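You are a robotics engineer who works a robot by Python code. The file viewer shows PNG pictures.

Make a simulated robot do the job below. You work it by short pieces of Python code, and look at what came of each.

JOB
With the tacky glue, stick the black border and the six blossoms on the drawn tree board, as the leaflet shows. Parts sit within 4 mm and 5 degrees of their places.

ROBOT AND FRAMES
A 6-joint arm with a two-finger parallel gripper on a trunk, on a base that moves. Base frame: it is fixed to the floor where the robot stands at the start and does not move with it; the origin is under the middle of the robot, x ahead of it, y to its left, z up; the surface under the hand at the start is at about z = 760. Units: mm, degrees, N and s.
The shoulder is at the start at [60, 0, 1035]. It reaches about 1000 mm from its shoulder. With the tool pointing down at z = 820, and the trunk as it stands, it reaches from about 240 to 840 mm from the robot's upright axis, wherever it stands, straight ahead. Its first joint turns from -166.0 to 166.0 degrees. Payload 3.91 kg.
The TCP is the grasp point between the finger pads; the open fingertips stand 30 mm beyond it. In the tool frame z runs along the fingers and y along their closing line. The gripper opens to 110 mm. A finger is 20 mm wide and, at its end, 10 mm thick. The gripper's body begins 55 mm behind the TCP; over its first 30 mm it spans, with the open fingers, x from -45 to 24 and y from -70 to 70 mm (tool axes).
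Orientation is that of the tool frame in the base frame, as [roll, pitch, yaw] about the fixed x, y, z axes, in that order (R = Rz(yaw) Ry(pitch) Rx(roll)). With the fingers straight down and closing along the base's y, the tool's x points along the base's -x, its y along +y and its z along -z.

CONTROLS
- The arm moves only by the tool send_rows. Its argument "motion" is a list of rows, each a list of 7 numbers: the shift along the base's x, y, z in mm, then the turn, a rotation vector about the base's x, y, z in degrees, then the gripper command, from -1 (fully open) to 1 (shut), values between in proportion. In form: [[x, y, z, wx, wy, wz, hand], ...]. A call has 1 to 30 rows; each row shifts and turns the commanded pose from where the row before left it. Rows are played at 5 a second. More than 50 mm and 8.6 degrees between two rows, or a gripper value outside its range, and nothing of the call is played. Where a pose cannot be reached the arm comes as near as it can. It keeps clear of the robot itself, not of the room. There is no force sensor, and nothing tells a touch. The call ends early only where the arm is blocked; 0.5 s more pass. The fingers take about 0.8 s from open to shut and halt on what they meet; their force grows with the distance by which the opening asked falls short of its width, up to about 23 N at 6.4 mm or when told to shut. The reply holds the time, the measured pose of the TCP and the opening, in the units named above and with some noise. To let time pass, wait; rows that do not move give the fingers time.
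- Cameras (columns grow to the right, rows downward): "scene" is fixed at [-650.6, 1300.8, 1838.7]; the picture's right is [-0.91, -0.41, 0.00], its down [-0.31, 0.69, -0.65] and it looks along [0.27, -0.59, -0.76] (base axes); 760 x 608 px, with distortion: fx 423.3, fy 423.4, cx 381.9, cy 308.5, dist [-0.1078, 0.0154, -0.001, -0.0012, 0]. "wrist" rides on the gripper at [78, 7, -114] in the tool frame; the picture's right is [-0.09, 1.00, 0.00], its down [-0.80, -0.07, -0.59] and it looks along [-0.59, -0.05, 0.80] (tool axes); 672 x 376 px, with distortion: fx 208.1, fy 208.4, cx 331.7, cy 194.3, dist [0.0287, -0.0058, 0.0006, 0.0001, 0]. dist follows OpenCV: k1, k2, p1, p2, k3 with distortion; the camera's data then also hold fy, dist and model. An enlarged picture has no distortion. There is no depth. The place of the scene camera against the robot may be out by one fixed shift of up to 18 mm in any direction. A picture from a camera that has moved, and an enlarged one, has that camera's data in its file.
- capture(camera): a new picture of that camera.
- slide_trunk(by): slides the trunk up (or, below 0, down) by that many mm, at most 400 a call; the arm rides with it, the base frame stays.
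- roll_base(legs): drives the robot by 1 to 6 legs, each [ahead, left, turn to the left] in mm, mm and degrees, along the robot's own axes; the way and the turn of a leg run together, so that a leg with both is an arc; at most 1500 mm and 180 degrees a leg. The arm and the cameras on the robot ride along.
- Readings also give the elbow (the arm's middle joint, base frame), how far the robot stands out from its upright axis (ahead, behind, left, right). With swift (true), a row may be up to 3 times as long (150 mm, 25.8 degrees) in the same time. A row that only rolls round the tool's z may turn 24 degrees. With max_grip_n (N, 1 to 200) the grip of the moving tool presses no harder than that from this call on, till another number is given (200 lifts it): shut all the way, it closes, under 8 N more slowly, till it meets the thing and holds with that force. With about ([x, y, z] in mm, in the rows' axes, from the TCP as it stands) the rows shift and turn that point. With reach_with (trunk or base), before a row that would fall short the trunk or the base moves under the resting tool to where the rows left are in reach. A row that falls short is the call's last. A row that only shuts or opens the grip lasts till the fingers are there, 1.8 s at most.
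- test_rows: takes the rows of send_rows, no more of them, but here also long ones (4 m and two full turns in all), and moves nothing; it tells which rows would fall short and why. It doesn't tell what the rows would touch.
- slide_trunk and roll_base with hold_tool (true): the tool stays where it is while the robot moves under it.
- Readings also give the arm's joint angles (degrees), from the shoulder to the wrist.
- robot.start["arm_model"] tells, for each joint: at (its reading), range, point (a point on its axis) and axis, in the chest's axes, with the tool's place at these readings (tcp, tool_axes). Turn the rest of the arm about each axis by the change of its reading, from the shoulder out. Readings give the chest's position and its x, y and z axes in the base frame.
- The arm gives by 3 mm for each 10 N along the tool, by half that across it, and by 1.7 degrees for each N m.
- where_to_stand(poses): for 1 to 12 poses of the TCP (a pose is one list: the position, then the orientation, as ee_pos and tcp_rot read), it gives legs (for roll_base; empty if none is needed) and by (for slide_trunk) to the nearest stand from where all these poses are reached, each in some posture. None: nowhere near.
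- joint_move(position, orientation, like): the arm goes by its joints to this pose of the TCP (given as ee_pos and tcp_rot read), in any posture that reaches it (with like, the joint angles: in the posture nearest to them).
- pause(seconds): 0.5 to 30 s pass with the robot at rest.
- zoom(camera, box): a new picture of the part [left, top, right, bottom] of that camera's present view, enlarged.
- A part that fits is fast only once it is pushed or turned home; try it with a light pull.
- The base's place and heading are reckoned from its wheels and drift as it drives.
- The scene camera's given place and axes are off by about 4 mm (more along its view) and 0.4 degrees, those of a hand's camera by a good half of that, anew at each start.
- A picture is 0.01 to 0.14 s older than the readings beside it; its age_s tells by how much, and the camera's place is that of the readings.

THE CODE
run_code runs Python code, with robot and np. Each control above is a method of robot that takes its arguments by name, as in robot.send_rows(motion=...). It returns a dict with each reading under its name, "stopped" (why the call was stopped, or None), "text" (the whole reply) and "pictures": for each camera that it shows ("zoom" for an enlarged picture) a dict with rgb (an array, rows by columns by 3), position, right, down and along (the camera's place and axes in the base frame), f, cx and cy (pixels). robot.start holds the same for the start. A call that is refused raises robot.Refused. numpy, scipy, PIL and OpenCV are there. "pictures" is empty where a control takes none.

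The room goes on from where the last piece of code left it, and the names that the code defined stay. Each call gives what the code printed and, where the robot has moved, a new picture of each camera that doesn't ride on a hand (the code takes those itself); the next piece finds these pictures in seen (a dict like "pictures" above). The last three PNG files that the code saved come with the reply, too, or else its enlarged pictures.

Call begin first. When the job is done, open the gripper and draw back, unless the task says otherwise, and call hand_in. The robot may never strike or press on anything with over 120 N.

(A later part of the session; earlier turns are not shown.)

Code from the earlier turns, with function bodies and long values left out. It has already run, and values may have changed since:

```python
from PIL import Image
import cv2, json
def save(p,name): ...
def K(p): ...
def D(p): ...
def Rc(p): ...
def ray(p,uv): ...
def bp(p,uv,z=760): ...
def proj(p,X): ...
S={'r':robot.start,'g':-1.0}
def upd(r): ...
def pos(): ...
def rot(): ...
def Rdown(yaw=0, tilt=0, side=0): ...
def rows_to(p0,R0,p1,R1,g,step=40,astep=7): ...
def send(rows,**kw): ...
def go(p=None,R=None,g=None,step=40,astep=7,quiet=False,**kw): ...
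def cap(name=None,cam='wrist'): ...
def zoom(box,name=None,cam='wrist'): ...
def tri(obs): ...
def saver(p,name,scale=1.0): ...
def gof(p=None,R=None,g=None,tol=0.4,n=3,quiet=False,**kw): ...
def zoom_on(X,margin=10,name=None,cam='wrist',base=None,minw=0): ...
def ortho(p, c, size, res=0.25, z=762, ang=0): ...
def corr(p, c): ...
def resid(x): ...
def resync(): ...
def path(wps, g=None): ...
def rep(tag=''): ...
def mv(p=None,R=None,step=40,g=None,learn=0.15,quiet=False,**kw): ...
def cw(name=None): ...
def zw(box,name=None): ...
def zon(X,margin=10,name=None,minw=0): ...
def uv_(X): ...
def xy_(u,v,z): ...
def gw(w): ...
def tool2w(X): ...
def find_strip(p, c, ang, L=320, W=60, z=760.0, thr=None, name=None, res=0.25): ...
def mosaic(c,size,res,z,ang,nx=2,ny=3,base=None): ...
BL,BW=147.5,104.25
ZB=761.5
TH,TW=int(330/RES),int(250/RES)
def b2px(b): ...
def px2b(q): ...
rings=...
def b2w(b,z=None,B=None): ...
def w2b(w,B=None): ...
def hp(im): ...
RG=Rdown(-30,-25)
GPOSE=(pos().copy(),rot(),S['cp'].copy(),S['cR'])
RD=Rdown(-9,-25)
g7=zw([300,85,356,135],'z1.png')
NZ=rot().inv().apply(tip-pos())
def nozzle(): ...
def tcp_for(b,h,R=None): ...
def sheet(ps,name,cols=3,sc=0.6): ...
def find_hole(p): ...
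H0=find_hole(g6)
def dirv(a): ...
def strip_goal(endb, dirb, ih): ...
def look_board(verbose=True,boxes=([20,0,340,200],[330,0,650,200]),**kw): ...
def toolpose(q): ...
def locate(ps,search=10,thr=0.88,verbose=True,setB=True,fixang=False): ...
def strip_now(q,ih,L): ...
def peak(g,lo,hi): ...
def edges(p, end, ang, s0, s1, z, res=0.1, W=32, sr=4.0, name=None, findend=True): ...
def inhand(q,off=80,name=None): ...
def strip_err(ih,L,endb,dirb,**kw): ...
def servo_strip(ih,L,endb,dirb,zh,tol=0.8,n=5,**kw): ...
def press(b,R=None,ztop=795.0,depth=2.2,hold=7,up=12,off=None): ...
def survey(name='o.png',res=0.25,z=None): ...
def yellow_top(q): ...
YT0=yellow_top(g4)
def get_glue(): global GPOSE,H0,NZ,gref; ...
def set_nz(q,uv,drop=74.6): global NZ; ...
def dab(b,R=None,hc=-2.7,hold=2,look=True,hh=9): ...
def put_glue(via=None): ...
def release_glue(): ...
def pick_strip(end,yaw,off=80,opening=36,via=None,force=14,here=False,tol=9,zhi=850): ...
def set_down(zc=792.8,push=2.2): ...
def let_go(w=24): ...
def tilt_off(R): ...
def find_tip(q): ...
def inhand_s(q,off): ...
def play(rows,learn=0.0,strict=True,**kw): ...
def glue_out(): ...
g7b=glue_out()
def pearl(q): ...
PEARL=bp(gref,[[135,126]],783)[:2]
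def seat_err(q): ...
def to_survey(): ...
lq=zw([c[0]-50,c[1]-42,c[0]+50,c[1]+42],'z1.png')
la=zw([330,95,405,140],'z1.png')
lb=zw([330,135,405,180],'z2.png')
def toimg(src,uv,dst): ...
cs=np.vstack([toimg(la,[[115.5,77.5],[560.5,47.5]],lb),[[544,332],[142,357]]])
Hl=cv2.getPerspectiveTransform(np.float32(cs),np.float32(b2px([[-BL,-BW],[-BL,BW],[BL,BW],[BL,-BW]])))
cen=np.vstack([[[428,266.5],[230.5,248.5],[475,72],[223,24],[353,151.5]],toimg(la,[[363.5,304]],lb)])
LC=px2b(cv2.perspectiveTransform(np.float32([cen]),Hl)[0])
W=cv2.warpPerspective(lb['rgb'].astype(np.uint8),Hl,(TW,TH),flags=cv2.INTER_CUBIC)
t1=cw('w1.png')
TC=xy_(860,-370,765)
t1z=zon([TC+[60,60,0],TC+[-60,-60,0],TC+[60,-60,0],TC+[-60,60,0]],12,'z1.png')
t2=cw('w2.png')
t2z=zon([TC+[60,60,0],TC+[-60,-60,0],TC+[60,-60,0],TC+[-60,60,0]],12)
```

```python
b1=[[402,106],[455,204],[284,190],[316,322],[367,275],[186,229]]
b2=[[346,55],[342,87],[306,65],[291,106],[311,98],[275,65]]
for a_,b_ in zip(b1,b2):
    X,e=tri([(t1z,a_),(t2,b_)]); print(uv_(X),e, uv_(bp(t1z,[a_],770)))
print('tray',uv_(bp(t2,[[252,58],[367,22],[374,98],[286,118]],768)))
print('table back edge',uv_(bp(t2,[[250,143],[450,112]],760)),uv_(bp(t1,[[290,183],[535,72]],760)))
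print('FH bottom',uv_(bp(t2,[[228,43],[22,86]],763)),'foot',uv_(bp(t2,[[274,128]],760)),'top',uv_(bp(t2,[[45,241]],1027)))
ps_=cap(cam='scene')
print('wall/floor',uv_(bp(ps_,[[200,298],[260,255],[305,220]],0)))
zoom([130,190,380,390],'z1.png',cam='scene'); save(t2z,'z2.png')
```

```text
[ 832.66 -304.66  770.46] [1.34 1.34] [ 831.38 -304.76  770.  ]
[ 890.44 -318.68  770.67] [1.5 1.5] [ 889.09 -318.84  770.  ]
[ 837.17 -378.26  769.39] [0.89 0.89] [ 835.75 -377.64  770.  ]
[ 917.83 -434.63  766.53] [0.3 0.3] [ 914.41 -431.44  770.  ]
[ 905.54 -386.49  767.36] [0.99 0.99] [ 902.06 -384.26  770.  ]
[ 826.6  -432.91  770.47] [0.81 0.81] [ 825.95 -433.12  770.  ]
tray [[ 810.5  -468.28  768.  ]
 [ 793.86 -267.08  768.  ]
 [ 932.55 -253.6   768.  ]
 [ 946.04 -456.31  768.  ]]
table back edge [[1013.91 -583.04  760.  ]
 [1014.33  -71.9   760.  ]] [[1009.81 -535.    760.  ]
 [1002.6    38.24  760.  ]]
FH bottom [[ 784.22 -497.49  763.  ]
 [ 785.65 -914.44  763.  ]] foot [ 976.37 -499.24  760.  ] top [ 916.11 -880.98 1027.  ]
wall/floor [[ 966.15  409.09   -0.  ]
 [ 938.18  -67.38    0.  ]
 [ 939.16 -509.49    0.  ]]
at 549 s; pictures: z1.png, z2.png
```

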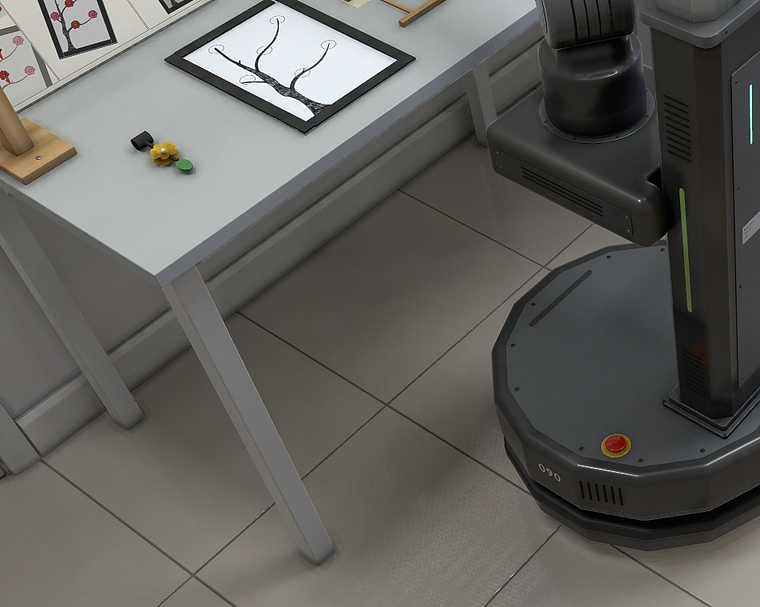

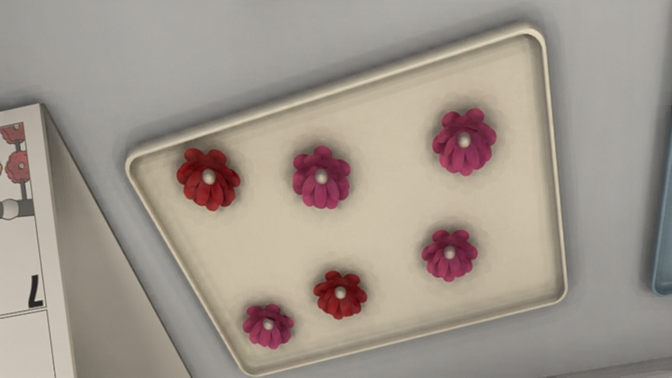

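```python
play(path([(xy_(600,-100,1060),Rdown(-10,-10),40),(xy_(440,122,980),Rdown(-10.3,0),40),(xy_(400,122,960),Rdown(-10.3,15),30)]),learn=0.2); upd(robot.pause(seconds=0.5)); rep(); print(S['r']['text'])
c1=cw('w1.png'); print(uv_(c1['position']))
c2=zoom([250,190,400,310],'z1.png',cam='scene')
```

```text
at [415.2  49.  958.4] dev [-0.15  0.39 -1.26] rot dev [ 0.12 -0.19 -0.04] w 110.1 t 554.3
clock: 554.3
ee_pos: [415.2, 49.0, 958.4]
tcp_rot: [179.8, -14.8, 169.7]
width: 110.1
joint angles: [-12.4, 4.7, 0.0, 108.1, 3.3, 81.6, 11.4]
elbow: [153.6, 92.7, 1348.4]
trunk travel left (down, up): [-329.0, 211.0]
robot x, y, heading: [107.1, 105.4, -10.5]
stands out: [415.0, 280.0, 280.0, 280.0]
chest position: [109.3, 103.6, 914.7]
chest axes: [[0.9835, -0.1809, -0.0001], [0.1809, 0.9835, -0.0001], [0.0001, 0.0, 1.0]]
[ 356.14  128.93 1087.15]
at 554 s; pictures: scene, w1.png, z1.png
```

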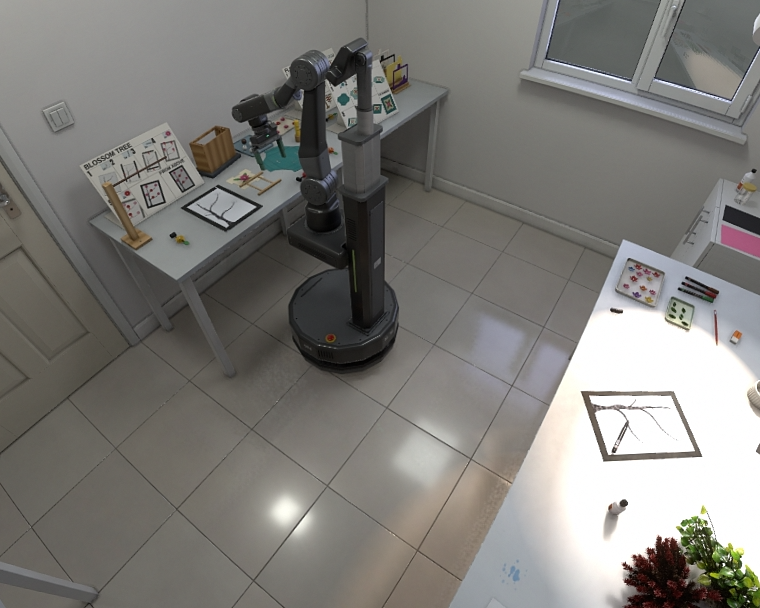

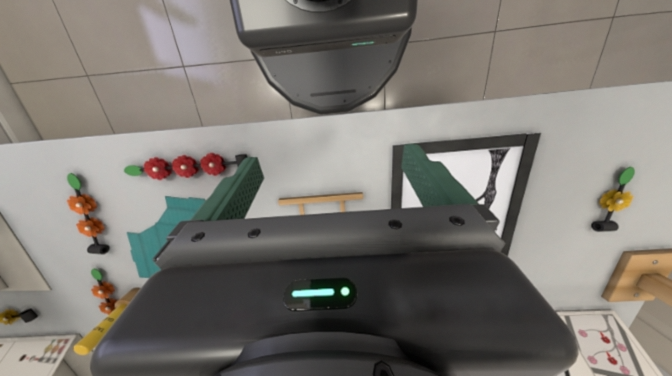

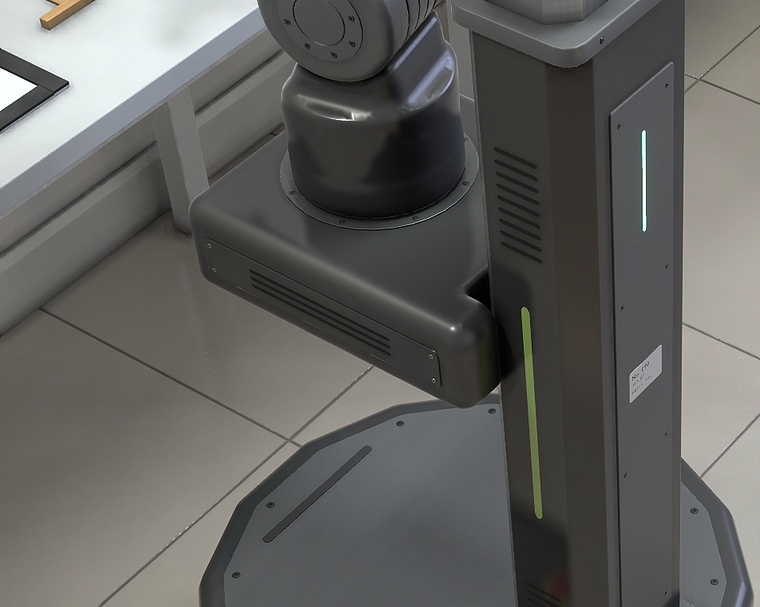

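```python
X,e=tri([(c1,[414,18]),(c2,[193,203])]); print('carriage corner',uv_(X),e)
print('front edge',uv_(bp(c1,[[330,33]],X[2])),'table edge',uv_(bp(c1,[[330,116]],760)))
```

```text
carriage corner [245.85 243.   725.66] [2.82 2.82]
front edge [253.43 128.87 725.66] table edge [361.35 120.29 760.  ]
at 554 s; pictures: none, as the robot has not moved
```

```python
play(path([(xy_(480,122,1000),Rdown(-10.3,0),30)]),learn=0.2)
r=upd(robot.roll_base(legs=[[0,-180,0],[60,0,0]])); resync(); print(r['text']); print(uv_(np.r_[r['robot x, y, heading'][:2],0]))
play(path([(xy_(540,280,1030),Rdown(-9,5),40)]),learn=0.3); upd(robot.pause(seconds=0.5)); rep()
pb=zon(b2w([[BL,BW],[BL,-BW],[-BL,-BW],[-BL,BW]],ZB),5,'z1.png'); locate(pb,search=16); locate(pb)
```

```text
clock: 557.7
ee_pos: [519.2, -155.3, 1000.2]
tcp_rot: [179.8, 0.0, 169.5]
width: 110.1
joint angles: [-11.4, 5.3, 0.0, 99.7, 0.2, 74.9, 11.2]
elbow: [185.8, -96.0, 1344.6]
trunk travel left (down, up): [-329.0, 211.0]
robot x, y, heading: [134.0, -87.5, -10.6]
stands out: [437.0, 280.0, 280.0, 280.0]
chest position: [135.0, -84.4, 913.5]
chest axes: [[0.983, -0.1836, -0.0003], [0.1836, 0.983, -0.0001], [0.0003, 0.0, 1.0]]
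[147.49 -62.13   0.  ]
 at [ 581.9  178.2 1030.3] dev [ 0.17 -0.72  0.06] rot dev [-0.21  0.03 -0.08] w 110.1 t 561.2
board [608.06 212.1  -10.42 761.01] change [ 0.12 -0.08 -0.11] n 12 med/max res 0.09 0.26
board [608.05 212.11 -10.41 760.99] change [-0.02  0.01  0.01] n 12 med/max res 0.09 0.20
at 561 s; pictures: scene, z1.png
```

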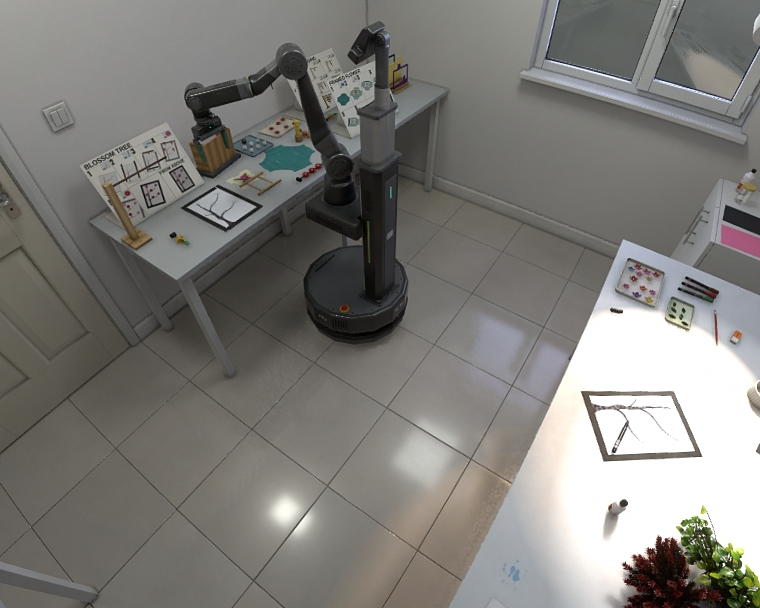

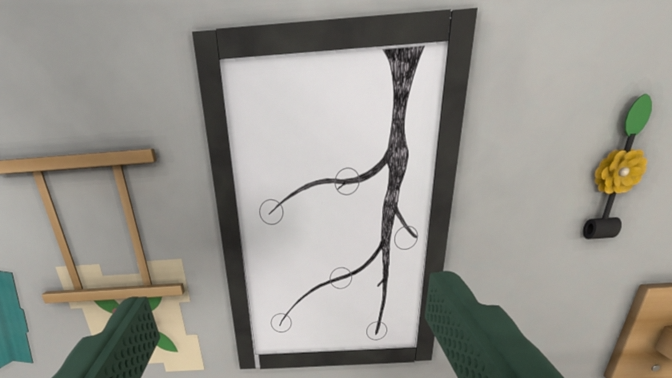

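```python
play(path([(xy_(600,-50,1020),Rdown(-40,0),45),(xy_(800,-300,960),Rdown(-100.3,0),40),(xy_(862,-365,900),Rdown(-100.3,0),30)],g=gw(50)),learn=0.3); upd(robot.pause(seconds=0.5)); rep(); print(S['r']['joint angles'])
p=cw('w1.png'); print(uv_(p['position']))
BLS={'P1':xy_(831.5,-304.7,770),'P2':xy_(889.5,-318.8,770),'P3':xy_(836,-378,770),'P4':xy_(915,-432,770),'R1':xy_(903,-385,770),'R2':xy_(826,-433,770)}
BV={k:zon([v+[0,0,5]],20) for k,v in BLS.items()}
sheet([ortho(BV[k],BLS[k],(50,50),0.125,772,-10.3)[0] for k in BLS],'o.png',3,1.0)
```

```text
at [ 783.7 -514.9  898.2] dev [ 0.6  -1.25 -1.26] rot dev [-0.22 -0.03  0.  ] w 50.3 t 567.0
[19.5, 62.4, 0.0, 28.0, -0.3, 89.4, 70.3]
[ 870.44 -290.34 1011.75]
at 567 s; pictures: scene, w1.png, o.png
```

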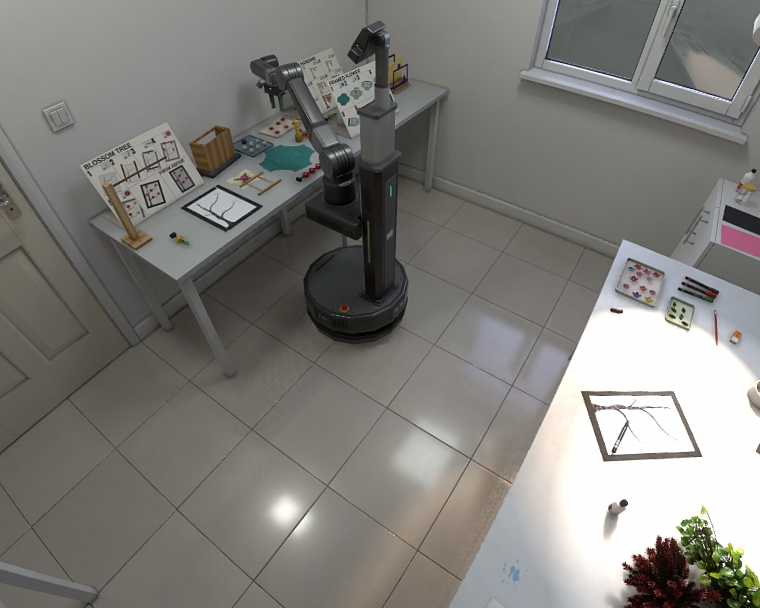

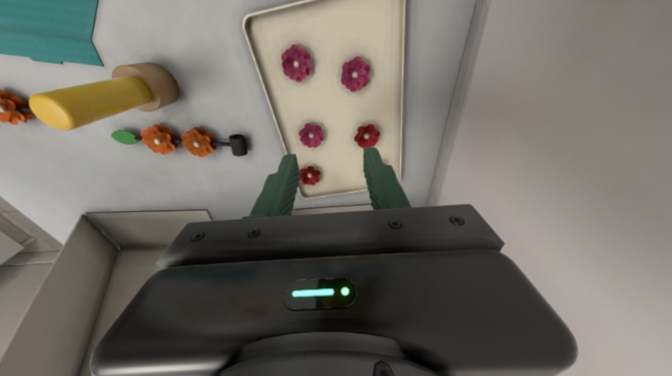

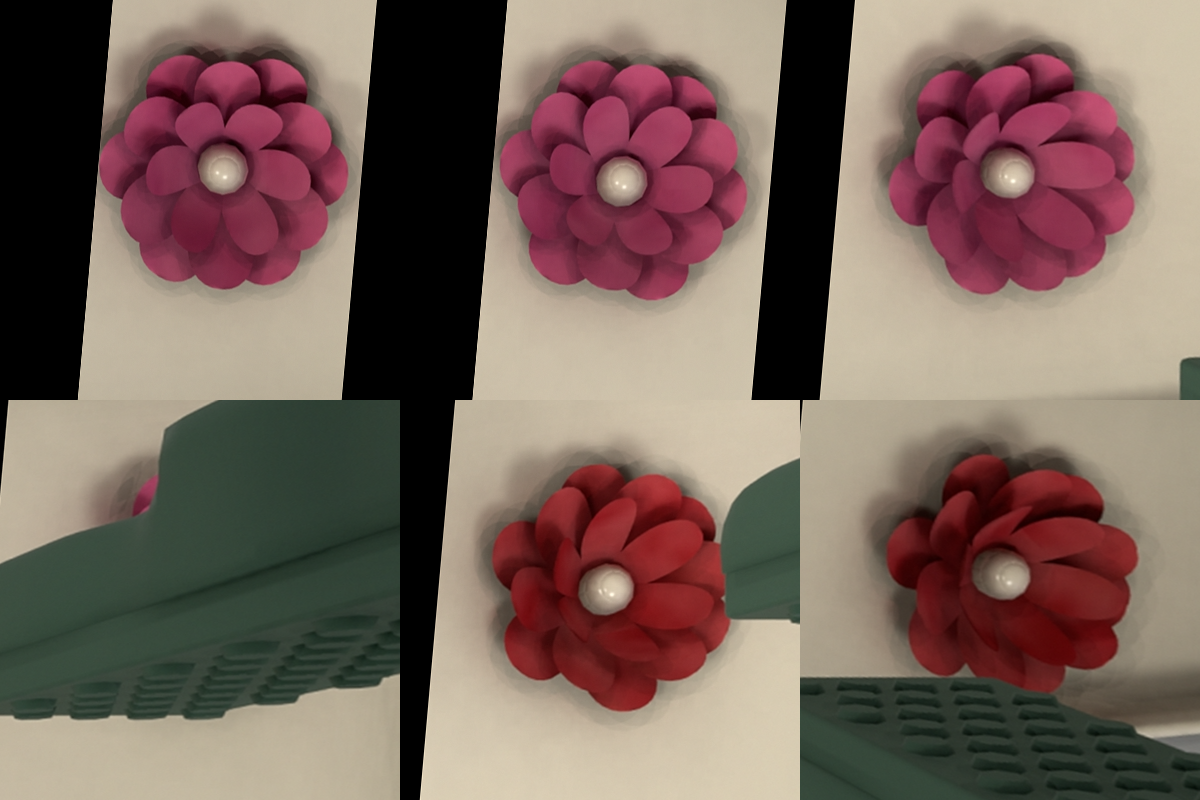

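```python
VW=[(k,BV[k]) for k in ('P1','P2','P3')]
play(path([(xy_(862,-300,880),Rdown(-10.3,0),30)],g=-1),learn=0.3); upd(robot.pause(seconds=0.5)); rep()
for k in ('P1','P2'): VW.append((k,zon([BLS[k]+[0,0,5]],24)))
play(path([(xy_(800,-310,880),Rdown(-10.3,-20),30)],g=-1),learn=0.3); upd(robot.pause(seconds=0.5)); rep()
for k in ('P1','P2','P3'): VW.append((k,zon([BLS[k]+[0,0,5]],24)))
def masks(im):
    a=im.astype(float); R_,G_,B_=a[...,0],a[...,1],a[...,2]
    red=(R_-G_)/(R_+G_+12); m=np.clip((red-0.17)/0.1,0,1)
    occ=((G_-R_)>4)|(a.sum(2)==0); occ=cv2.morphologyEx(occ.astype(np.uint8),cv2.MORPH_OPEN,np.ones((5,5)))
    n,lab,st,ce=cv2.connectedComponentsWithStats((m>0.5).astype(np.uint8)); k=1+np.argmax(st[1:,4])
    cnt=max(cv2.findContours((lab==k).astype(np.uint8),cv2.RETR_EXTERNAL,cv2.CHAIN_APPROX_NONE)[0],key=len)
    f=np.zeros(m.shape,np.uint8); cv2.drawContours(f,[cnt],-1,1,-1)
    return f.astype(np.float32),cv2.dilate(occ,np.ones((9,9)))>0
MR=0.15; MN=360
def render(prm,x,y,th,z0,cam,c,zr):
    img=np.zeros((MN*2,MN*2),np.uint8); t=np.linspace(0,2*np.pi,28,endpoint=False)
    for L in range(3):
        R1,Z1,w,Zm=prm[4*L:4*L+4]; s=(1+np.cos(t))/2; r=1.0+(R1-1.0)*s; z=2+(Z1-2)*s+Zm*4*s*(1-s); y_=w*np.sin(t)*(1+prm[12]*(s-0.5))
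        for j in range(6):
            a=np.radians(th+60*j+(30 if L==1 else 0))
            P=np.c_[x+r*np.cos(a)-y_*np.sin(a),y+r*np.sin(a)+y_*np.cos(a),z0+z]
            Q=cam+(P-cam)*((zr-cam[2])/(P[:,2:3]-cam[2]))
            px=np.c_[(MN-1)/2-(Q[:,1]-c[1])/MR,(MN-1)/2-(Q[:,0]-c[0])/MR]
            cv2.fillPoly(img,[np.round((px*2+0.5)*16).astype(np.int32)],255,cv2.LINE_AA,4)
    return cv2.resize(img,(MN,MN),interpolation=cv2.INTER_AREA).astype(np.float32)/255
def prep(p,c,zr):
    im,_=ortho(p,c,(MN*MR+1e-6,MN*MR+1e-6),MR,zr,0); m,occ=masks(im); return dict(im=im,m=m,occ=occ,cam=np.array(p['position']),c=np.array(c[:2]),zr=zr)
def bres(v,prm,x,y,th,z0,sg=2.5):
    d=(render(prm,x,y,th,z0,v['cam'],v['c'],v['zr'])-v['m'])*~v['occ']; return cv2.GaussianBlur(d,(0,0),sg)[::4,::4].ravel()
def gn(f,x0,steps,n=8,lam=1e-3):
    x=np.array(x0,float); r=f(x)
    for i in range(n):
        J=np.array([(f(x+np.eye(len(x))[j]*steps[j])-f(x-np.eye(len(x))[j]*steps[j]))/2 for j in range(len(x))]).T
        H=J.T@J; d=np.linalg.solve(H+lam*np.diag(np.diag(H))+1e-6*np.eye(len(x)),-J.T@r)*steps
        for k in (1.5,1,0.5,0.2):
            r2=f(x+k*d)
            if r2@r2<r@r: x=x+k*d; r=r2; break
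        else: break
    return x,r@r
PRM=np.array([15.5,9,4.2,0, 14,13,4,0, 10,17,3,0, 0.3])
def fit_pose(v,z0,prm=None,th0=None):
    prm=PRM if prm is None else prm
    ys,xs=np.nonzero(v['m']); c=v['c']+np.array([((MN-1)/2-ys.mean())*MR,((MN-1)/2-xs.mean())*MR])
    x,_=gn(lambda x:bres(v,prm,x[0],x[1],0,z0,6),c,np.array([.3,.3]),3)
    best=None
    for th in ([th0] if th0 is not None else (0,15,30,45)):
        s=gn(lambda x:bres(v,prm,*x,z0),[x[0],x[1],th],np.array([.2,.2,1.5]),6)
        if best is None or s[1]<best[1]: best=s
    return best
DV=[prep(p,BLS[k],772) for k,p in VW]
PO=[fit_pose(v,762)[0] for v in DV]; print(np.array(PO))
for it in range(4):
    PRM,c=gn(lambda q:np.concatenate([bres(v,q,*po,762) for v,po in zip(DV,PO)]),PRM,np.array([.2,.4,.2,.4]*3+[.1]),3,0.02)
    PO=[fit_pose(v,762,th0=po[2])[0] for v,po in zip(DV,PO)]; print(c,PRM)
for (k,_),po in zip(VW,PO): print(k,uv_(np.r_[po[:2],0])[:2],po[2]%60)
def overlay(v,po,z0):
    r=render(PRM,*po,z0,v['cam'],v['c'],v['zr']); im=v['im'].copy()
    cv2.drawContours(im,cv2.findContours((r>0.5).astype(np.uint8),cv2.RETR_EXTERNAL,cv2.CHAIN_APPROX_NONE)[0],-1,(0,255,255),1); return im
sheet([overlay(v,po,762) for v,po in zip(DV,PO)],'o.png',4,0.9)
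```

```text
at [ 793.9 -447.2  879.7] dev [-0.43  1.41 -0.21] rot dev [ 0.05  0.28 -0.05] w 109.8 t 570.5
 at [ 731.7 -446.5  878.9] dev [-0.05  1.02 -0.65] rot dev [ 0.2  -0.01 -0.27] w 109.8 t 572.1
[[ 766.61 -452.15   17.52]
 [ 820.19 -476.2     9.51]
 [ 757.67 -523.86   30.77]
 [ 766.77 -448.96   17.34]
 [ 819.91 -472.65    9.44]
 [ 763.98 -449.8    17.08]
 [ 816.97 -473.61    9.43]
 [ 754.99 -520.98   30.75]]
44.40217 [15.6   8.88  4.63  0.72 14.06 12.95  4.19  0.67 10.1  15.96  2.27  3.04
  0.57]
42.727104 [15.58  8.89  4.6   0.69 14.05 12.96  4.13  0.6  10.06 15.94  2.37  3.09
  0.58]
42.184853 [15.58  8.89  4.6   0.69 14.05 12.96  4.13  0.6  10.06 15.94  2.37  3.09
  0.58]
42.101837 [15.58  8.89  4.6   0.69 14.05 12.96  4.13  0.6  10.06 15.94  2.37  3.09
  0.58]
P1 [ 835.13 -307.78] 17.233802066265355
P2 [ 892.11 -321.87] 9.380646651458006
P3 [ 839.14 -379.92] 30.645389794488004
P1 [ 834.69 -304.6 ] 17.327851519741984
P2 [ 891.2  -318.43] 9.399796588778782
P1 [ 832.15 -305.97] 17.307400220079007
P2 [ 888.52 -319.93] 9.480871004743987
P3 [ 835.98 -377.6 ] 30.647689421401846
at 572 s; pictures: scene, o.png
```

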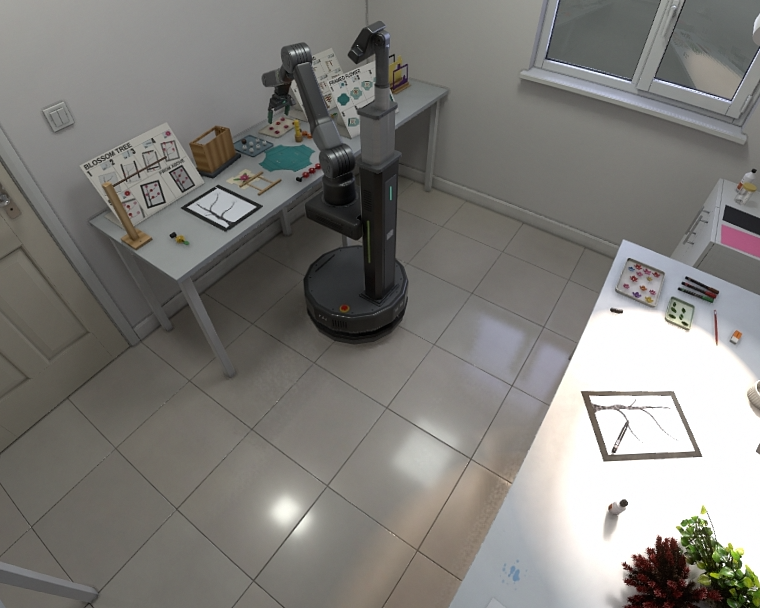

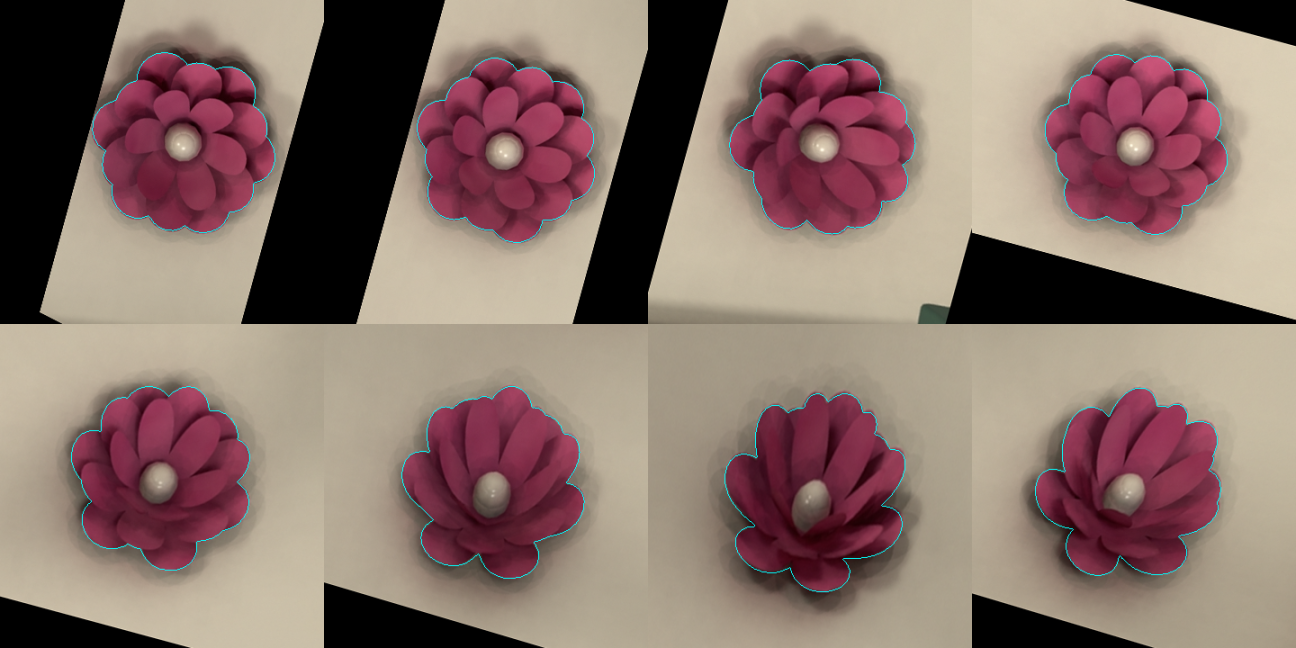

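```python
TH_={'P1':17.3,'P2':9.4,'P3':30.6}
play(path([(xy_(700,-250,1000),Rdown(-20,-20),35)],g=gw(46)),learn=0.3)
def get_glue():
    global NZ,GPOSE,H0,gref,PEARL
    play(path([([600,-340,1000],Rdown(-28,-22),45),([615,-430,935],RG,40),([615,-430,898],RG,25)],g=gw(46))+[[0,0,0,0,0,0,gw(46)]]*2,learn=0.2)
    q=zw([270,60,400,200]); yt=yellow_top(q); d=yt[0]-YT0[0]; print('tube',yt,d)
    if np.linalg.norm(d)>6 or abs(yt[1]-YT0[1])>2: save(q,'bad.png'); raise Exception('glue not where expected')
    play(path([([616.6+d[0],-430.4+d[1],841.3],RG,15)]))
    play([[0,0,0,0,0,0,gw(31)]]); play([[0,0,0,0,0,0,1.0]],max_grip_n=6); play([[0,0,0,0,0,0,1.0]]*2); rep('gripped')
    if S['r']['width']>25: play([[0,0,0,0,0,0,1.0]]*3); rep('gripped')
    GPOSE=(pos().copy(),rot()); gref=zw([270,60,400,220]); PEARL=pearl(gref)
    play([[0,0,5,0,0,0,1.0]]*3+[[0,0,12,0,0,0,1.0]]*3+[[0,0,0,0,0,0,1.0]],max_grip_n=18)
    q=zw([270,20,400,180]); H0=find_hole(q); print('hole',H0)
    return q
def tip_px(q):
    # nozzle tip from the tube's shoulder, which is easy to see: the tip lies 58 px above it in this zoom
    a=q['rgb'].astype(int); m=(a[...,0]-a[...,2]>45); m=cv2.morphologyEx(m.astype(np.uint8),cv2.MORPH_OPEN,np.ones((5,5)))>0
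    r0=np.where(m.sum(1)>12)[0].min(); return [np.where(m[r0+12])[0].mean()-5.0,r0-58.5]
print(tip_px(g7),tip_px(g7b))
def glue_out():
    get_glue()
    play(path([([600,-380,930],RG,30),(b2w([-10,-50],885),RD,45)])+[[0,0,0,0,0,0,1.0]],learn=0.2)
    g=zw([300,85,356,135],'z1.png'); look_board(); print(S['r']['joint angles'],tip_px(g))
    set_nz(g,tip_px(g),74.8+0.5*(GPOSE[0][2]-841.3)); return g
g7b=glue_out()
```

```text
[np.float64(2.5), np.float64(0.5)] [np.float64(336.0), np.float64(198.5)]
tube (array([ 618.34, -432.01]), 22.8) [ 0.89 -0.86]
gripped at [ 618.7 -431.4  840.7] dev [ 1.21 -0.14 -0.6 ] rot dev [ 0.13  0.04 -0.06] w 23.7 t 579.7
hole (array([ 617.62, -431.12]), 17.032603454589843, 17.08092384338379)
board [611.67 209.3  -10.23 760.94] change [ 3.62 -2.81  0.18] n 8 med/max res 0.11 0.38
[-59.4, 26.9, 0.0, 104.6, -34.0, 39.8, 82.6] [np.float64(332.0), np.float64(168.5)]
NZ [31.24  0.72 67.63] [  0.21   0.26 -74.5 ]
at 586 s; pictures: scene, z1.png
```

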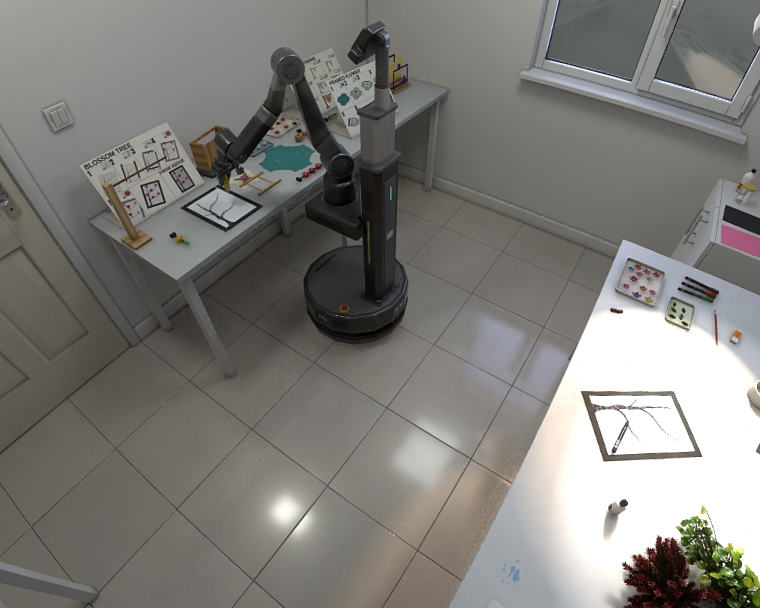

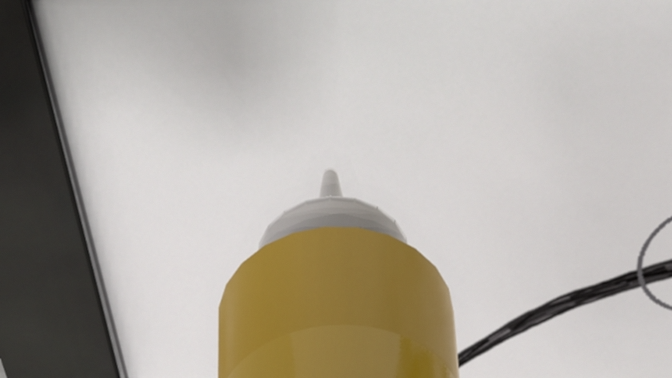

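```python
def put_glue(via=None):
    gp0=GPOSE[0]
    play(path((via or [])+[([600,-380,925],RG,45),(gp0+[0,0,51],RG,30)])+[[0,0,0,0,0,0,1.0]]*2,learn=0.2)
    q=zw([270,20,400,180]); H1=find_hole(q); dxy=H1[0]-H0[0]; print('hole',H1[0],dxy)
    if np.linalg.norm(dxy)>5 or abs(H1[1]-17)>1.5: save(q,'bad.png'); raise Exception('socket not where expected')
    play(path([(gp0+np.r_[dxy*0.5,9.5],RG,14)])+[[0,0,0,0,0,0,1.0]],learn=0.1)
    for attempt in range(4):
        for i in range(4):
            q=zw([270,60,400,220]); d,h=seat_err(q); print(' off',d,'h %.1f'%h)
            if np.linalg.norm(d)<0.9: break
            k=0.8 if i==0 else 0.5
            play([[d[0]*k,d[1]*k,0,0,0,0,1.0],[0,0,0,0,0,0,1.0]])
        dz=gp0[2]+1.5-S['cp'][2]
        play([[0,0,dz*0.4,0,0,0,1.0],[0,0,dz*0.3,0,0,0,1.0],[0,0,dz*0.17,0,0,0,1.0],[0,0,dz*0.13,0,0,0,1.0],[0,0,0,0,0,0,1.0]])
        q=zw([270,60,400,220]); d,h=seat_err(q); print(' in?',d,'h %.1f'%h,'z %.1f'%(pos()[2]-gp0[2]))
        if 0.5*(h+pos()[2]-gp0[2])<3.3: break
        play(path([(np.r_[S['cp'][:2],gp0[2]+9],None,4)])+[[0,0,0,0,0,0,1.0]])
    else: raise Exception('not seated')
    play([[0,0,-1,0,0,0,1.0],[0,0,-0.8,0,0,0,1.0],[0,0,0,0,0,0,1.0]],max_grip_n=6)
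    q2=zw([270,60,400,220]); print(' seated',seat_err(q2)); sheet([q2,gref],'seat.png',2,0.7)
def dab_ring(i,R=None):
    R=R or RD
    play(path([(tcp_for(rings[i],30,R),R,35)]))
    q=dab(rings[i],R); save(q,'dab.png'); return q
dab_ring(3)
put_glue(via=[(tcp_for([-10,-90],70),RD,40)])
```

```text
dab [-16.82 -56.72] corr [-2.67  2.76] at [-16.9  -57.37] h -0.4 t 588.4
hole [ 618.03 -430.11] [0.41 1.02]
 off [-3.39  0.61] h 8.4
 off [-0.2  -0.46] h 7.5
 in? [-0.95  0.26] h 0.1 z 3.0
 seated (array([-0.64,  0.02]), np.float64(-0.8889859642074498))
at 597 s; pictures: scene, dab.png, seat.png
```

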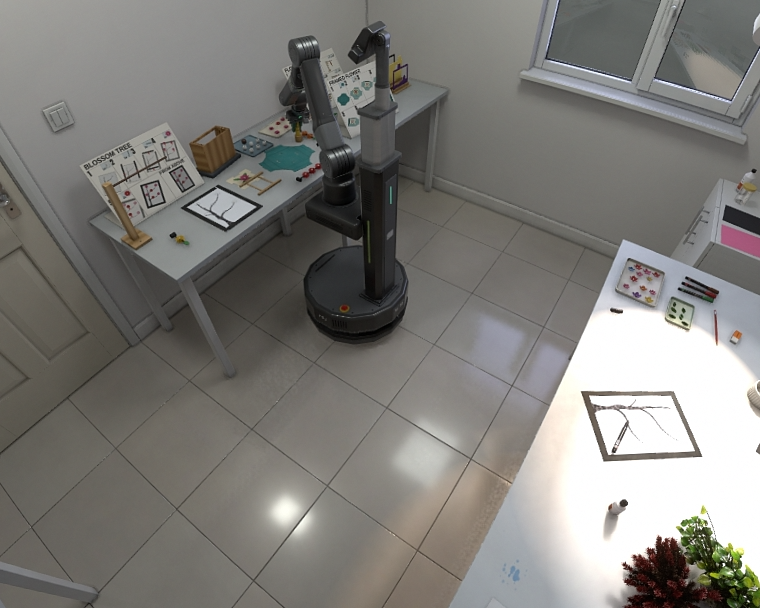

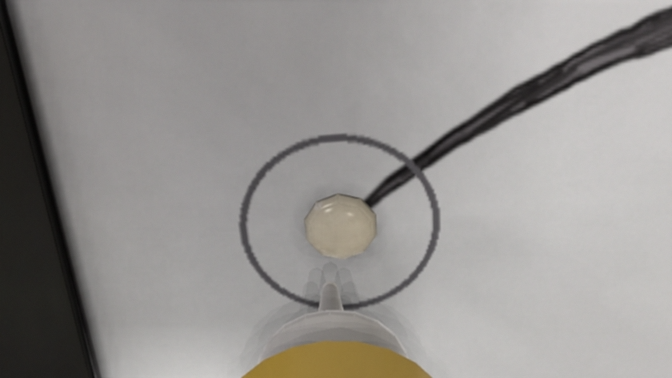

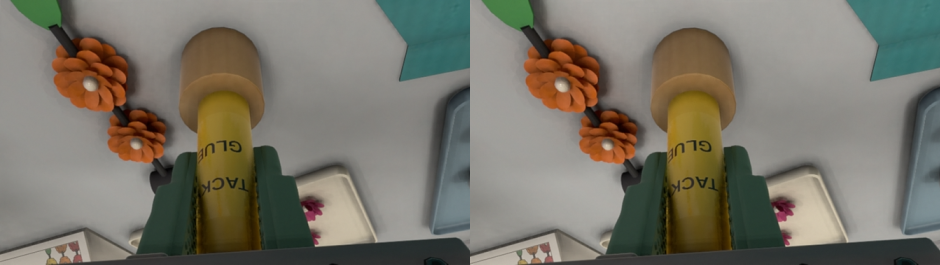

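```python
release_glue()
ZT=758.1
def see_blossom(c,z0=ZT,th0=None,name=None):
    q=zon([np.r_[c[:2],z0+9]],30); v=prep(q,c,z0+10); po,cost=fit_pose(v,z0,th0=th0)
    if name: Image.fromarray(overlay(v,po,z0)).save(name)
    return po,cost,q,v
def near60(th,ref): return ref+((th-ref+30)%60-30)
def hover_blossom(k,yaw,tilt=0,opening=42,via=None,zh=828):
    c=BLS[k]; R=Rdown(yaw,tilt); off=-R.apply([0,0,23.])-[0,0,23.]
    play(path((via or [])+[(np.r_[c[:2],900]+off,R,40),(np.r_[c[:2],zh]+off,R,25)],g=gw(opening))+[[0,0,0,0,0,0,gw(opening)]],learn=0.2)
    po,cost,q,v=see_blossom(c,name='b.png'); P0,R0=toolpose(q)
    print('blossom',po,'cost %.1f'%cost,'moved',po[:2]-c[:2],'tool',P0)
    if cost>25 or np.linalg.norm(po[:2]-c[:2])>7: raise Exception('blossom not as expected')
    yaw=near60(po[2],yaw); return po,yaw
po,yaw=hover_blossom('P1',-42.7)
play(path([([*po[:2],798],Rdown(yaw),10)]),learn=0.1); rep()
q=zw([270,80,400,200],'z1.png')
for i in range(7):
    r=play([[0,0,-1.3,0,0,0,S['g']]]); print('cmd %.1f'%S['cp'][2],r['ee_pos'])
    if pos()[2]-S['cp'][2]>2.3: break
q=zw([270,80,400,200],'z2.png')
```

```text
blossom [ 766.33 -449.69   17.34] cost 11.9 moved [ 2.71 -1.22] tool [ 764.05 -447.83  826.79]
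 at [ 765.7 -448.3  797.1] dev [-0.57  1.25 -0.81] rot dev [-0.26  0.12 -0.04] w 42.2 t 602.3
cmd 796.6 [766.5, -448.3, 796.5]
cmd 795.3 [765.1, -447.7, 796.2]
cmd 794.0 [765.3, -447.8, 793.9]
cmd 792.7 [765.2, -447.9, 793.8]
cmd 791.4 [765.1, -448.0, 793.8]
at 604 s; pictures: scene, b.png, z1.png, z2.png
```

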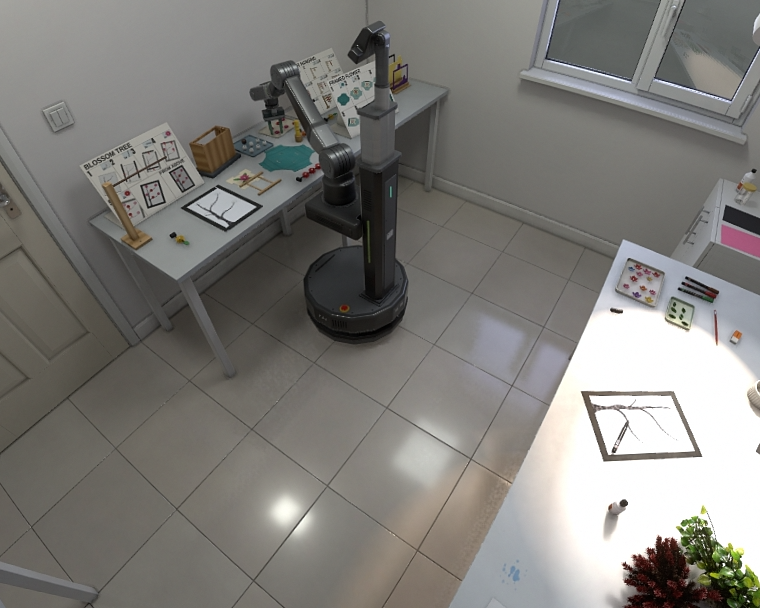

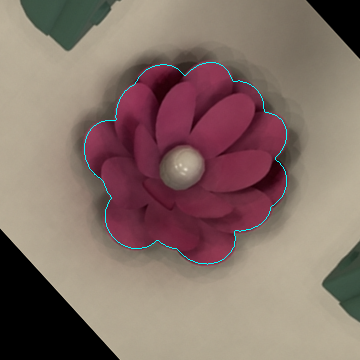

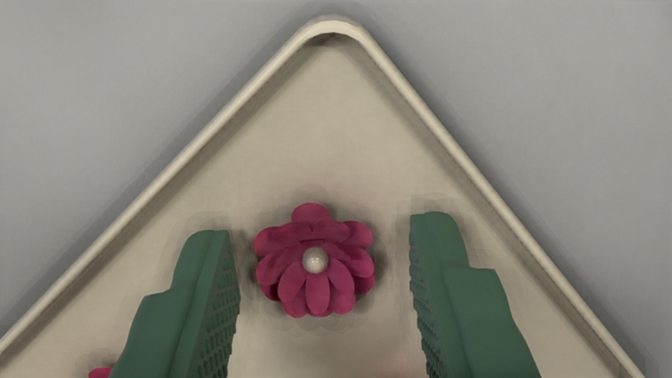

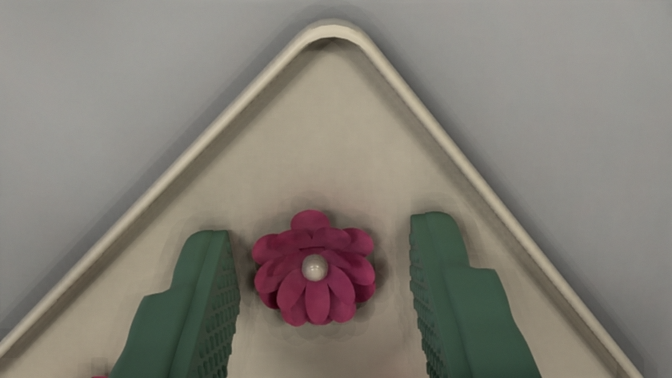

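```python
def virt(q,tilt=0):
    P0,R0=toolpose(q); Rr=Rdown(0,tilt)*R0.inv(); v=dict(q); v['position']=Rr.apply(np.array(q['position'])-P0)+[0,0,790]
    for k in ('right','down','along'): v[k]=Rr.apply(q[k])
    return v
def blossom_inhand(z0,tilt=0,name=None,th0=None,freez=False):
    q=zw([290,120,370,195]); c=(Rdown(0,tilt).apply([0,0,23.]))[:2]; v=prep(virt(q,tilt),c,z0+10); po,cost=fit_pose(v,z0,th0=th0)
    if freez:
        x,c2=gn(lambda x:bres(v,PRM,*x),np.r_[po,z0],np.array([.2,.2,1.5,1.0]),8); print(' free z',x,c2)
    if name: Image.fromarray(overlay(v,po,z0)).save(name)
    po[2]=near60(po[2],0); return po,cost
print('at contact',blossom_inhand(756,freez=True))
zc=pos()[2]; zcv=toolpose(q)[0][2]
play([[0.5,-0.8,796.3-S['cp'][2],0,0,0,gw(34)],[0,0,0,0,0,0,gw(34)]]); rep()
play([[0,0,0,0,0,0,1.0]],max_grip_n=4); play([[0,0,0,0,0,0,1.0]]*2); rep()
q=zw([270,80,400,200],'z1.png'); gap=toolpose(q)[0][2]-zcv; print('gap',gap,pos()[2]-zc)
print('gripped',blossom_inhand(756-gap,freez=True))
play([[0,0,5,0,0,0,1.0]]*2+[[0,0,15,0,0,0,1.0]]*2); rep()
bh,cost=blossom_inhand(756-gap,name='b.png',freez=True); print(bh,cost)
q=zw([270,80,400,200],'z2.png')
```

```text
free z [  0.26  -1.31   0.1  755.39] 7.093322
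at contact (array([-0.09, -1.26, -0.05]), np.float32(8.0716))
 at [ 767.2 -450.   795.7] dev [ 0.43  0.35 -0.6 ] rot dev [ 0.1   0.06 -0.04] w 36.3 t 605.4
 at [ 767.1 -449.6  795.8] dev [ 0.33  0.75 -0.5 ] rot dev [-0.19  0.05 -0.04] w 29.4 t 607.1
gap 4.067469567384592 2.0
 free z [ -0.62   0.52  -0.01 754.14] 10.130033
gripped (array([ 0.58,  0.4 , -0.01]), np.float32(16.809925))
 at [ 768.  -449.2  836.3] dev [1.23 1.15 0.  ] rot dev [-0.19  0.05 -0.04] w 29.4 t 608.3
 free z [  0.58   0.44  -0.01 751.93] 5.896782
[ 0.58  0.44 -0.01] 5.896782
at 608 s; pictures: scene, z1.png, b.png, z2.png
```

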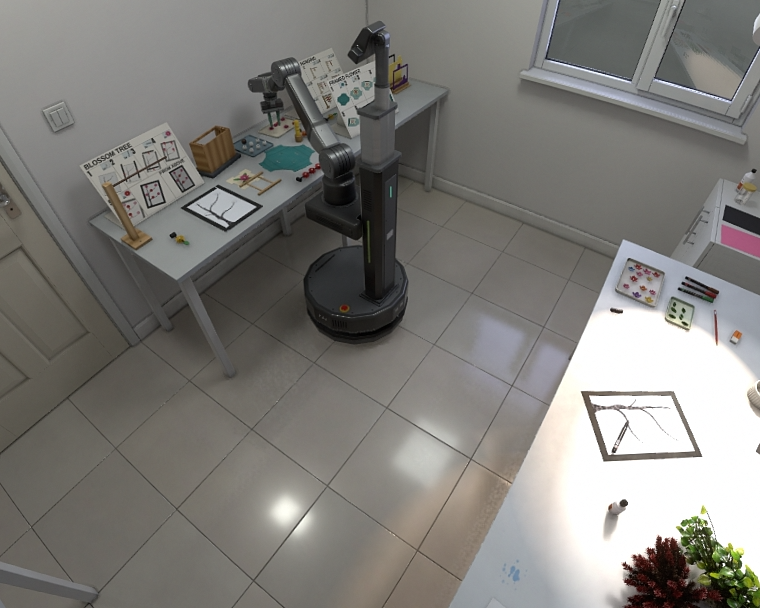

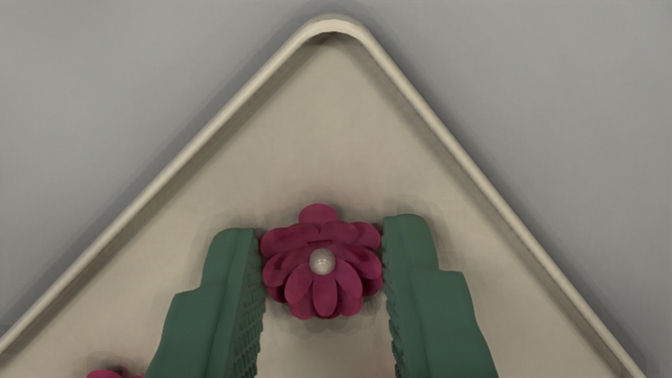

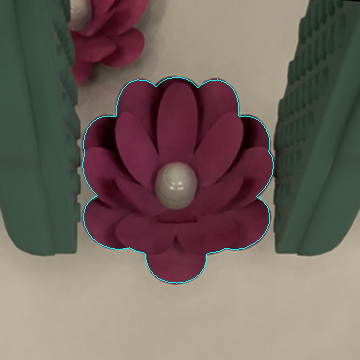

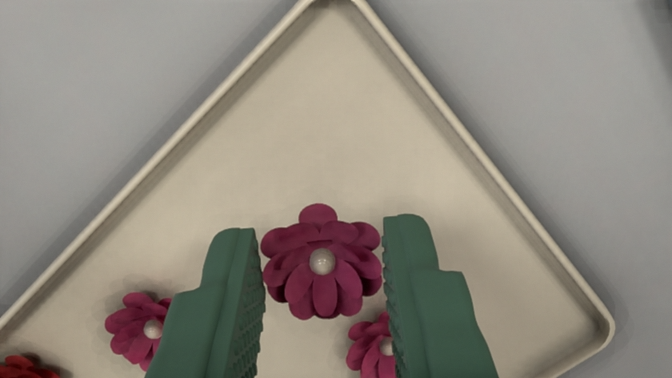

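```python
def blossom_goal(i,bh,yawref,tilt=0):
    yaw=near60(S['B'][2]+30-bh[2],yawref); a=np.radians(yaw); Rm=np.array([[np.cos(a),-np.sin(a)],[np.sin(a),np.cos(a)]])
    return b2w(rings[i])-Rm@bh[:2],yaw
BOXB=([100,0,340,210],[320,0,560,210])
def blossom_err(i,bh,yawref,tilt=0,z0=753,boxes=BOXB):
    ps=look_board(verbose=False,boxes=boxes); P0,R0=toolpose(ps[0]); Rr=R0*Rdown(0,tilt).inv()
    X=P0+Rr.apply([bh[0],bh[1],z0+1.2-790]); xy,yw=blossom_goal(i,bh,yawref)
    dw=(Rdown(yw,tilt)*R0.inv()).as_rotvec(degrees=True); e=w2b(X)-rings[i]; dp=b2w(rings[i])-X[:2]
    print('  err',e,'turn',-dw,'h %.1f'%(X[2]-S['zb']),'z %.1f'%pos()[2],'t',S['r']['clock']); return e,dp,dw,X[2]-S['zb']
def servo_blossom(i,bh,yawref,zh,tilt=0,tol=0.8,n=6,**kw):
    for k in range(n):
        e,dp,dw,h=blossom_err(i,bh,yawref,tilt,**kw)
        if np.linalg.norm(e)<tol and abs(dw[2])<1 and pos()[2]<zh+1.5: return True
        g=1.0 if k==0 else 0.65
        play([[dp[0]*g,dp[1]*g,zh-S['cp'][2],0,0,dw[2]*g,1.0],[0,0,0,0,0,0,1.0]])
    return np.linalg.norm(blossom_err(i,bh,yawref,tilt,**kw)[0])<1.3
def carry(i,bh,yawref,tilt=0,zh=812):
    xy,yw=blossom_goal(i,bh,yawref); R=Rdown(yw,tilt); c=S['cp']
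    play(path([([c[0],c[1],900],None,30),(xy_(740,-150,900),None,40),(xy_(590,70,885),R,40),([*xy,850],R,35),([*xy,zh],R,20)])+[[0,0,0,0,0,0,1.0]],learn=0.2); rep()
bh,cost=blossom_inhand(753); print(bh)
carry(3,bh,-40)
print(blossom_inhand(753,name='b.png')); look_board(boxes=BOXB)
ok=servo_blossom(3,bh,-40,801); print(ok)
q=zw([250,60,420,210],'z1.png')
```

```text
[ 0.    0.52 -0.08]
 at [583.5 159.5 812.9] dev [0.1  1.53 0.72] rot dev [-0.17  0.04  0.17] w 29.4 t 614.0
(array([-0.01,  0.52,  0.  ]), np.float32(6.5586615))
board [608.51 210.61 -10.39 758.42] change [-1.87 -0.18 -0.1 ] n 7 med/max res 0.08 0.17
  err [1.03 1.77] turn [-0.13 -0.04  0.32] h 17.7 z 812.9 t 614.0
  err [0.74 0.32] turn [-0.12  0.02 -0.12] h 5.6 z 801.7 t 614.6
  err [ 0.02 -0.33] turn [-0.19 -0.09 -0.13] h 4.8 z 801.5 t 615.1
True
at 615 s; pictures: scene, b.png, z1.png
```

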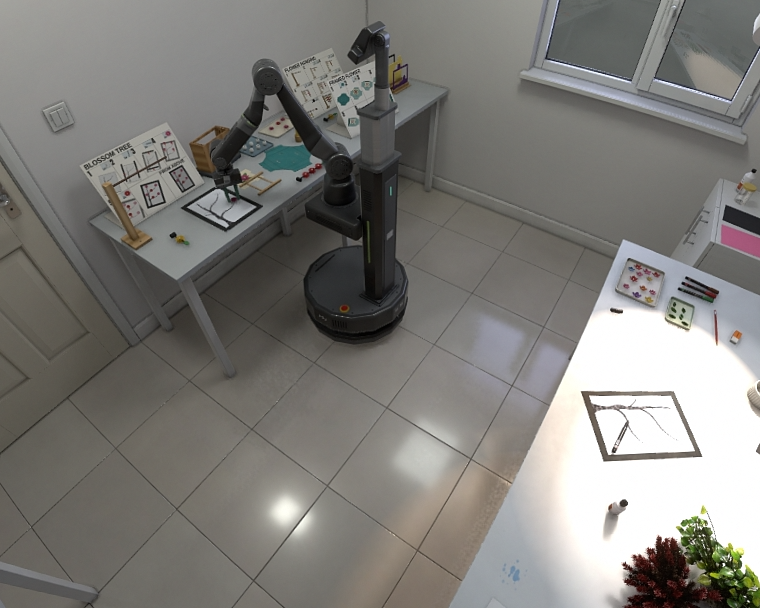

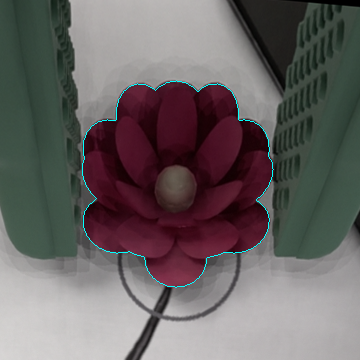

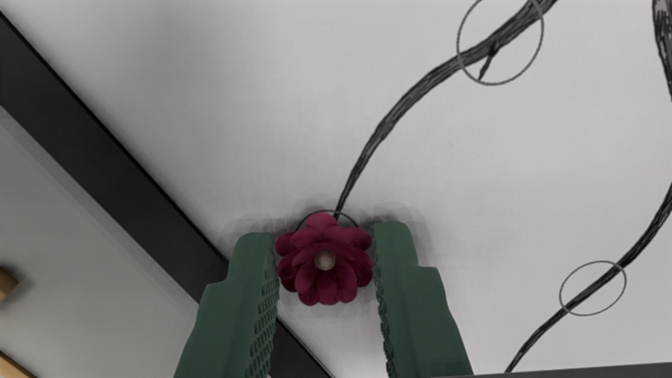

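```python
def seat_blossom(i,bh,yawref,tilt=0,z0=753,push=2.3,boxes=BOXB):
    e,dp,dw,h=blossom_err(i,bh,yawref,tilt,z0=z0,boxes=boxes)
    dz=(pos()[2]-h-push)-S['cp'][2]; n=int(np.ceil(-dz/1.3))
    play([[0,0,dz/n,0,0,0,1.0]]*n+[[0,0,0,0,0,0,1.0]]*2); rep('down')
    e,dp,dw,h=blossom_err(i,bh,yawref,tilt,z0=z0,boxes=boxes)
    b2,c2=blossom_inhand(z0,tilt,th0=bh[2]); print('  in hand',b2,c2)
    return e,h,b2
e,h,b2=seat_blossom(3,bh,-40)
if pos()[2]-S['cp'][2]<1.2 and b2[0]-bh[0]<0.4:
    play([[0,0,-0.7,0,0,0,1.0]]*2+[[0,0,0,0,0,0,1.0]]); rep('more'); blossom_err(3,bh,-40); print(blossom_inhand(753,th0=0))
upd(robot.pause(seconds=2.0)); rep()
q=zw([250,60,420,210],'z1.png')
```

```text
err [-0.04 -0.38] turn [-0.19 -0.09 -0.12] h 4.9 z 801.5 t 615.1
down at [581.4 156.5 794.9] dev [-0.15  0.2   0.58] rot dev [-0.17  0.04 -0.09] w 29.4 t 617.0
  err [-0.84 -0.71] turn [-0.15  0.05 -0.23] h -0.6 z 794.9 t 617.0
  in hand [-0.04  0.51 -0.08] 5.267453
more at [581.7 157.5 794.9] dev [0.15 1.2  1.98] rot dev [-0.17  0.04 -0.09] w 29.4 t 617.7
  err [-0.93 -0.88] turn [-0.21 -0.01 -0.21] h -1.4 z 794.9 t 617.7
(array([0.15, 0.49, 0.  ]), np.float32(5.4508295))
 at [581.7 157.4 794.9] dev [0.15 1.1  1.98] rot dev [-0.17  0.04 -0.09] w 29.4 t 619.7
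at 620 s; pictures: scene, z1.png
```

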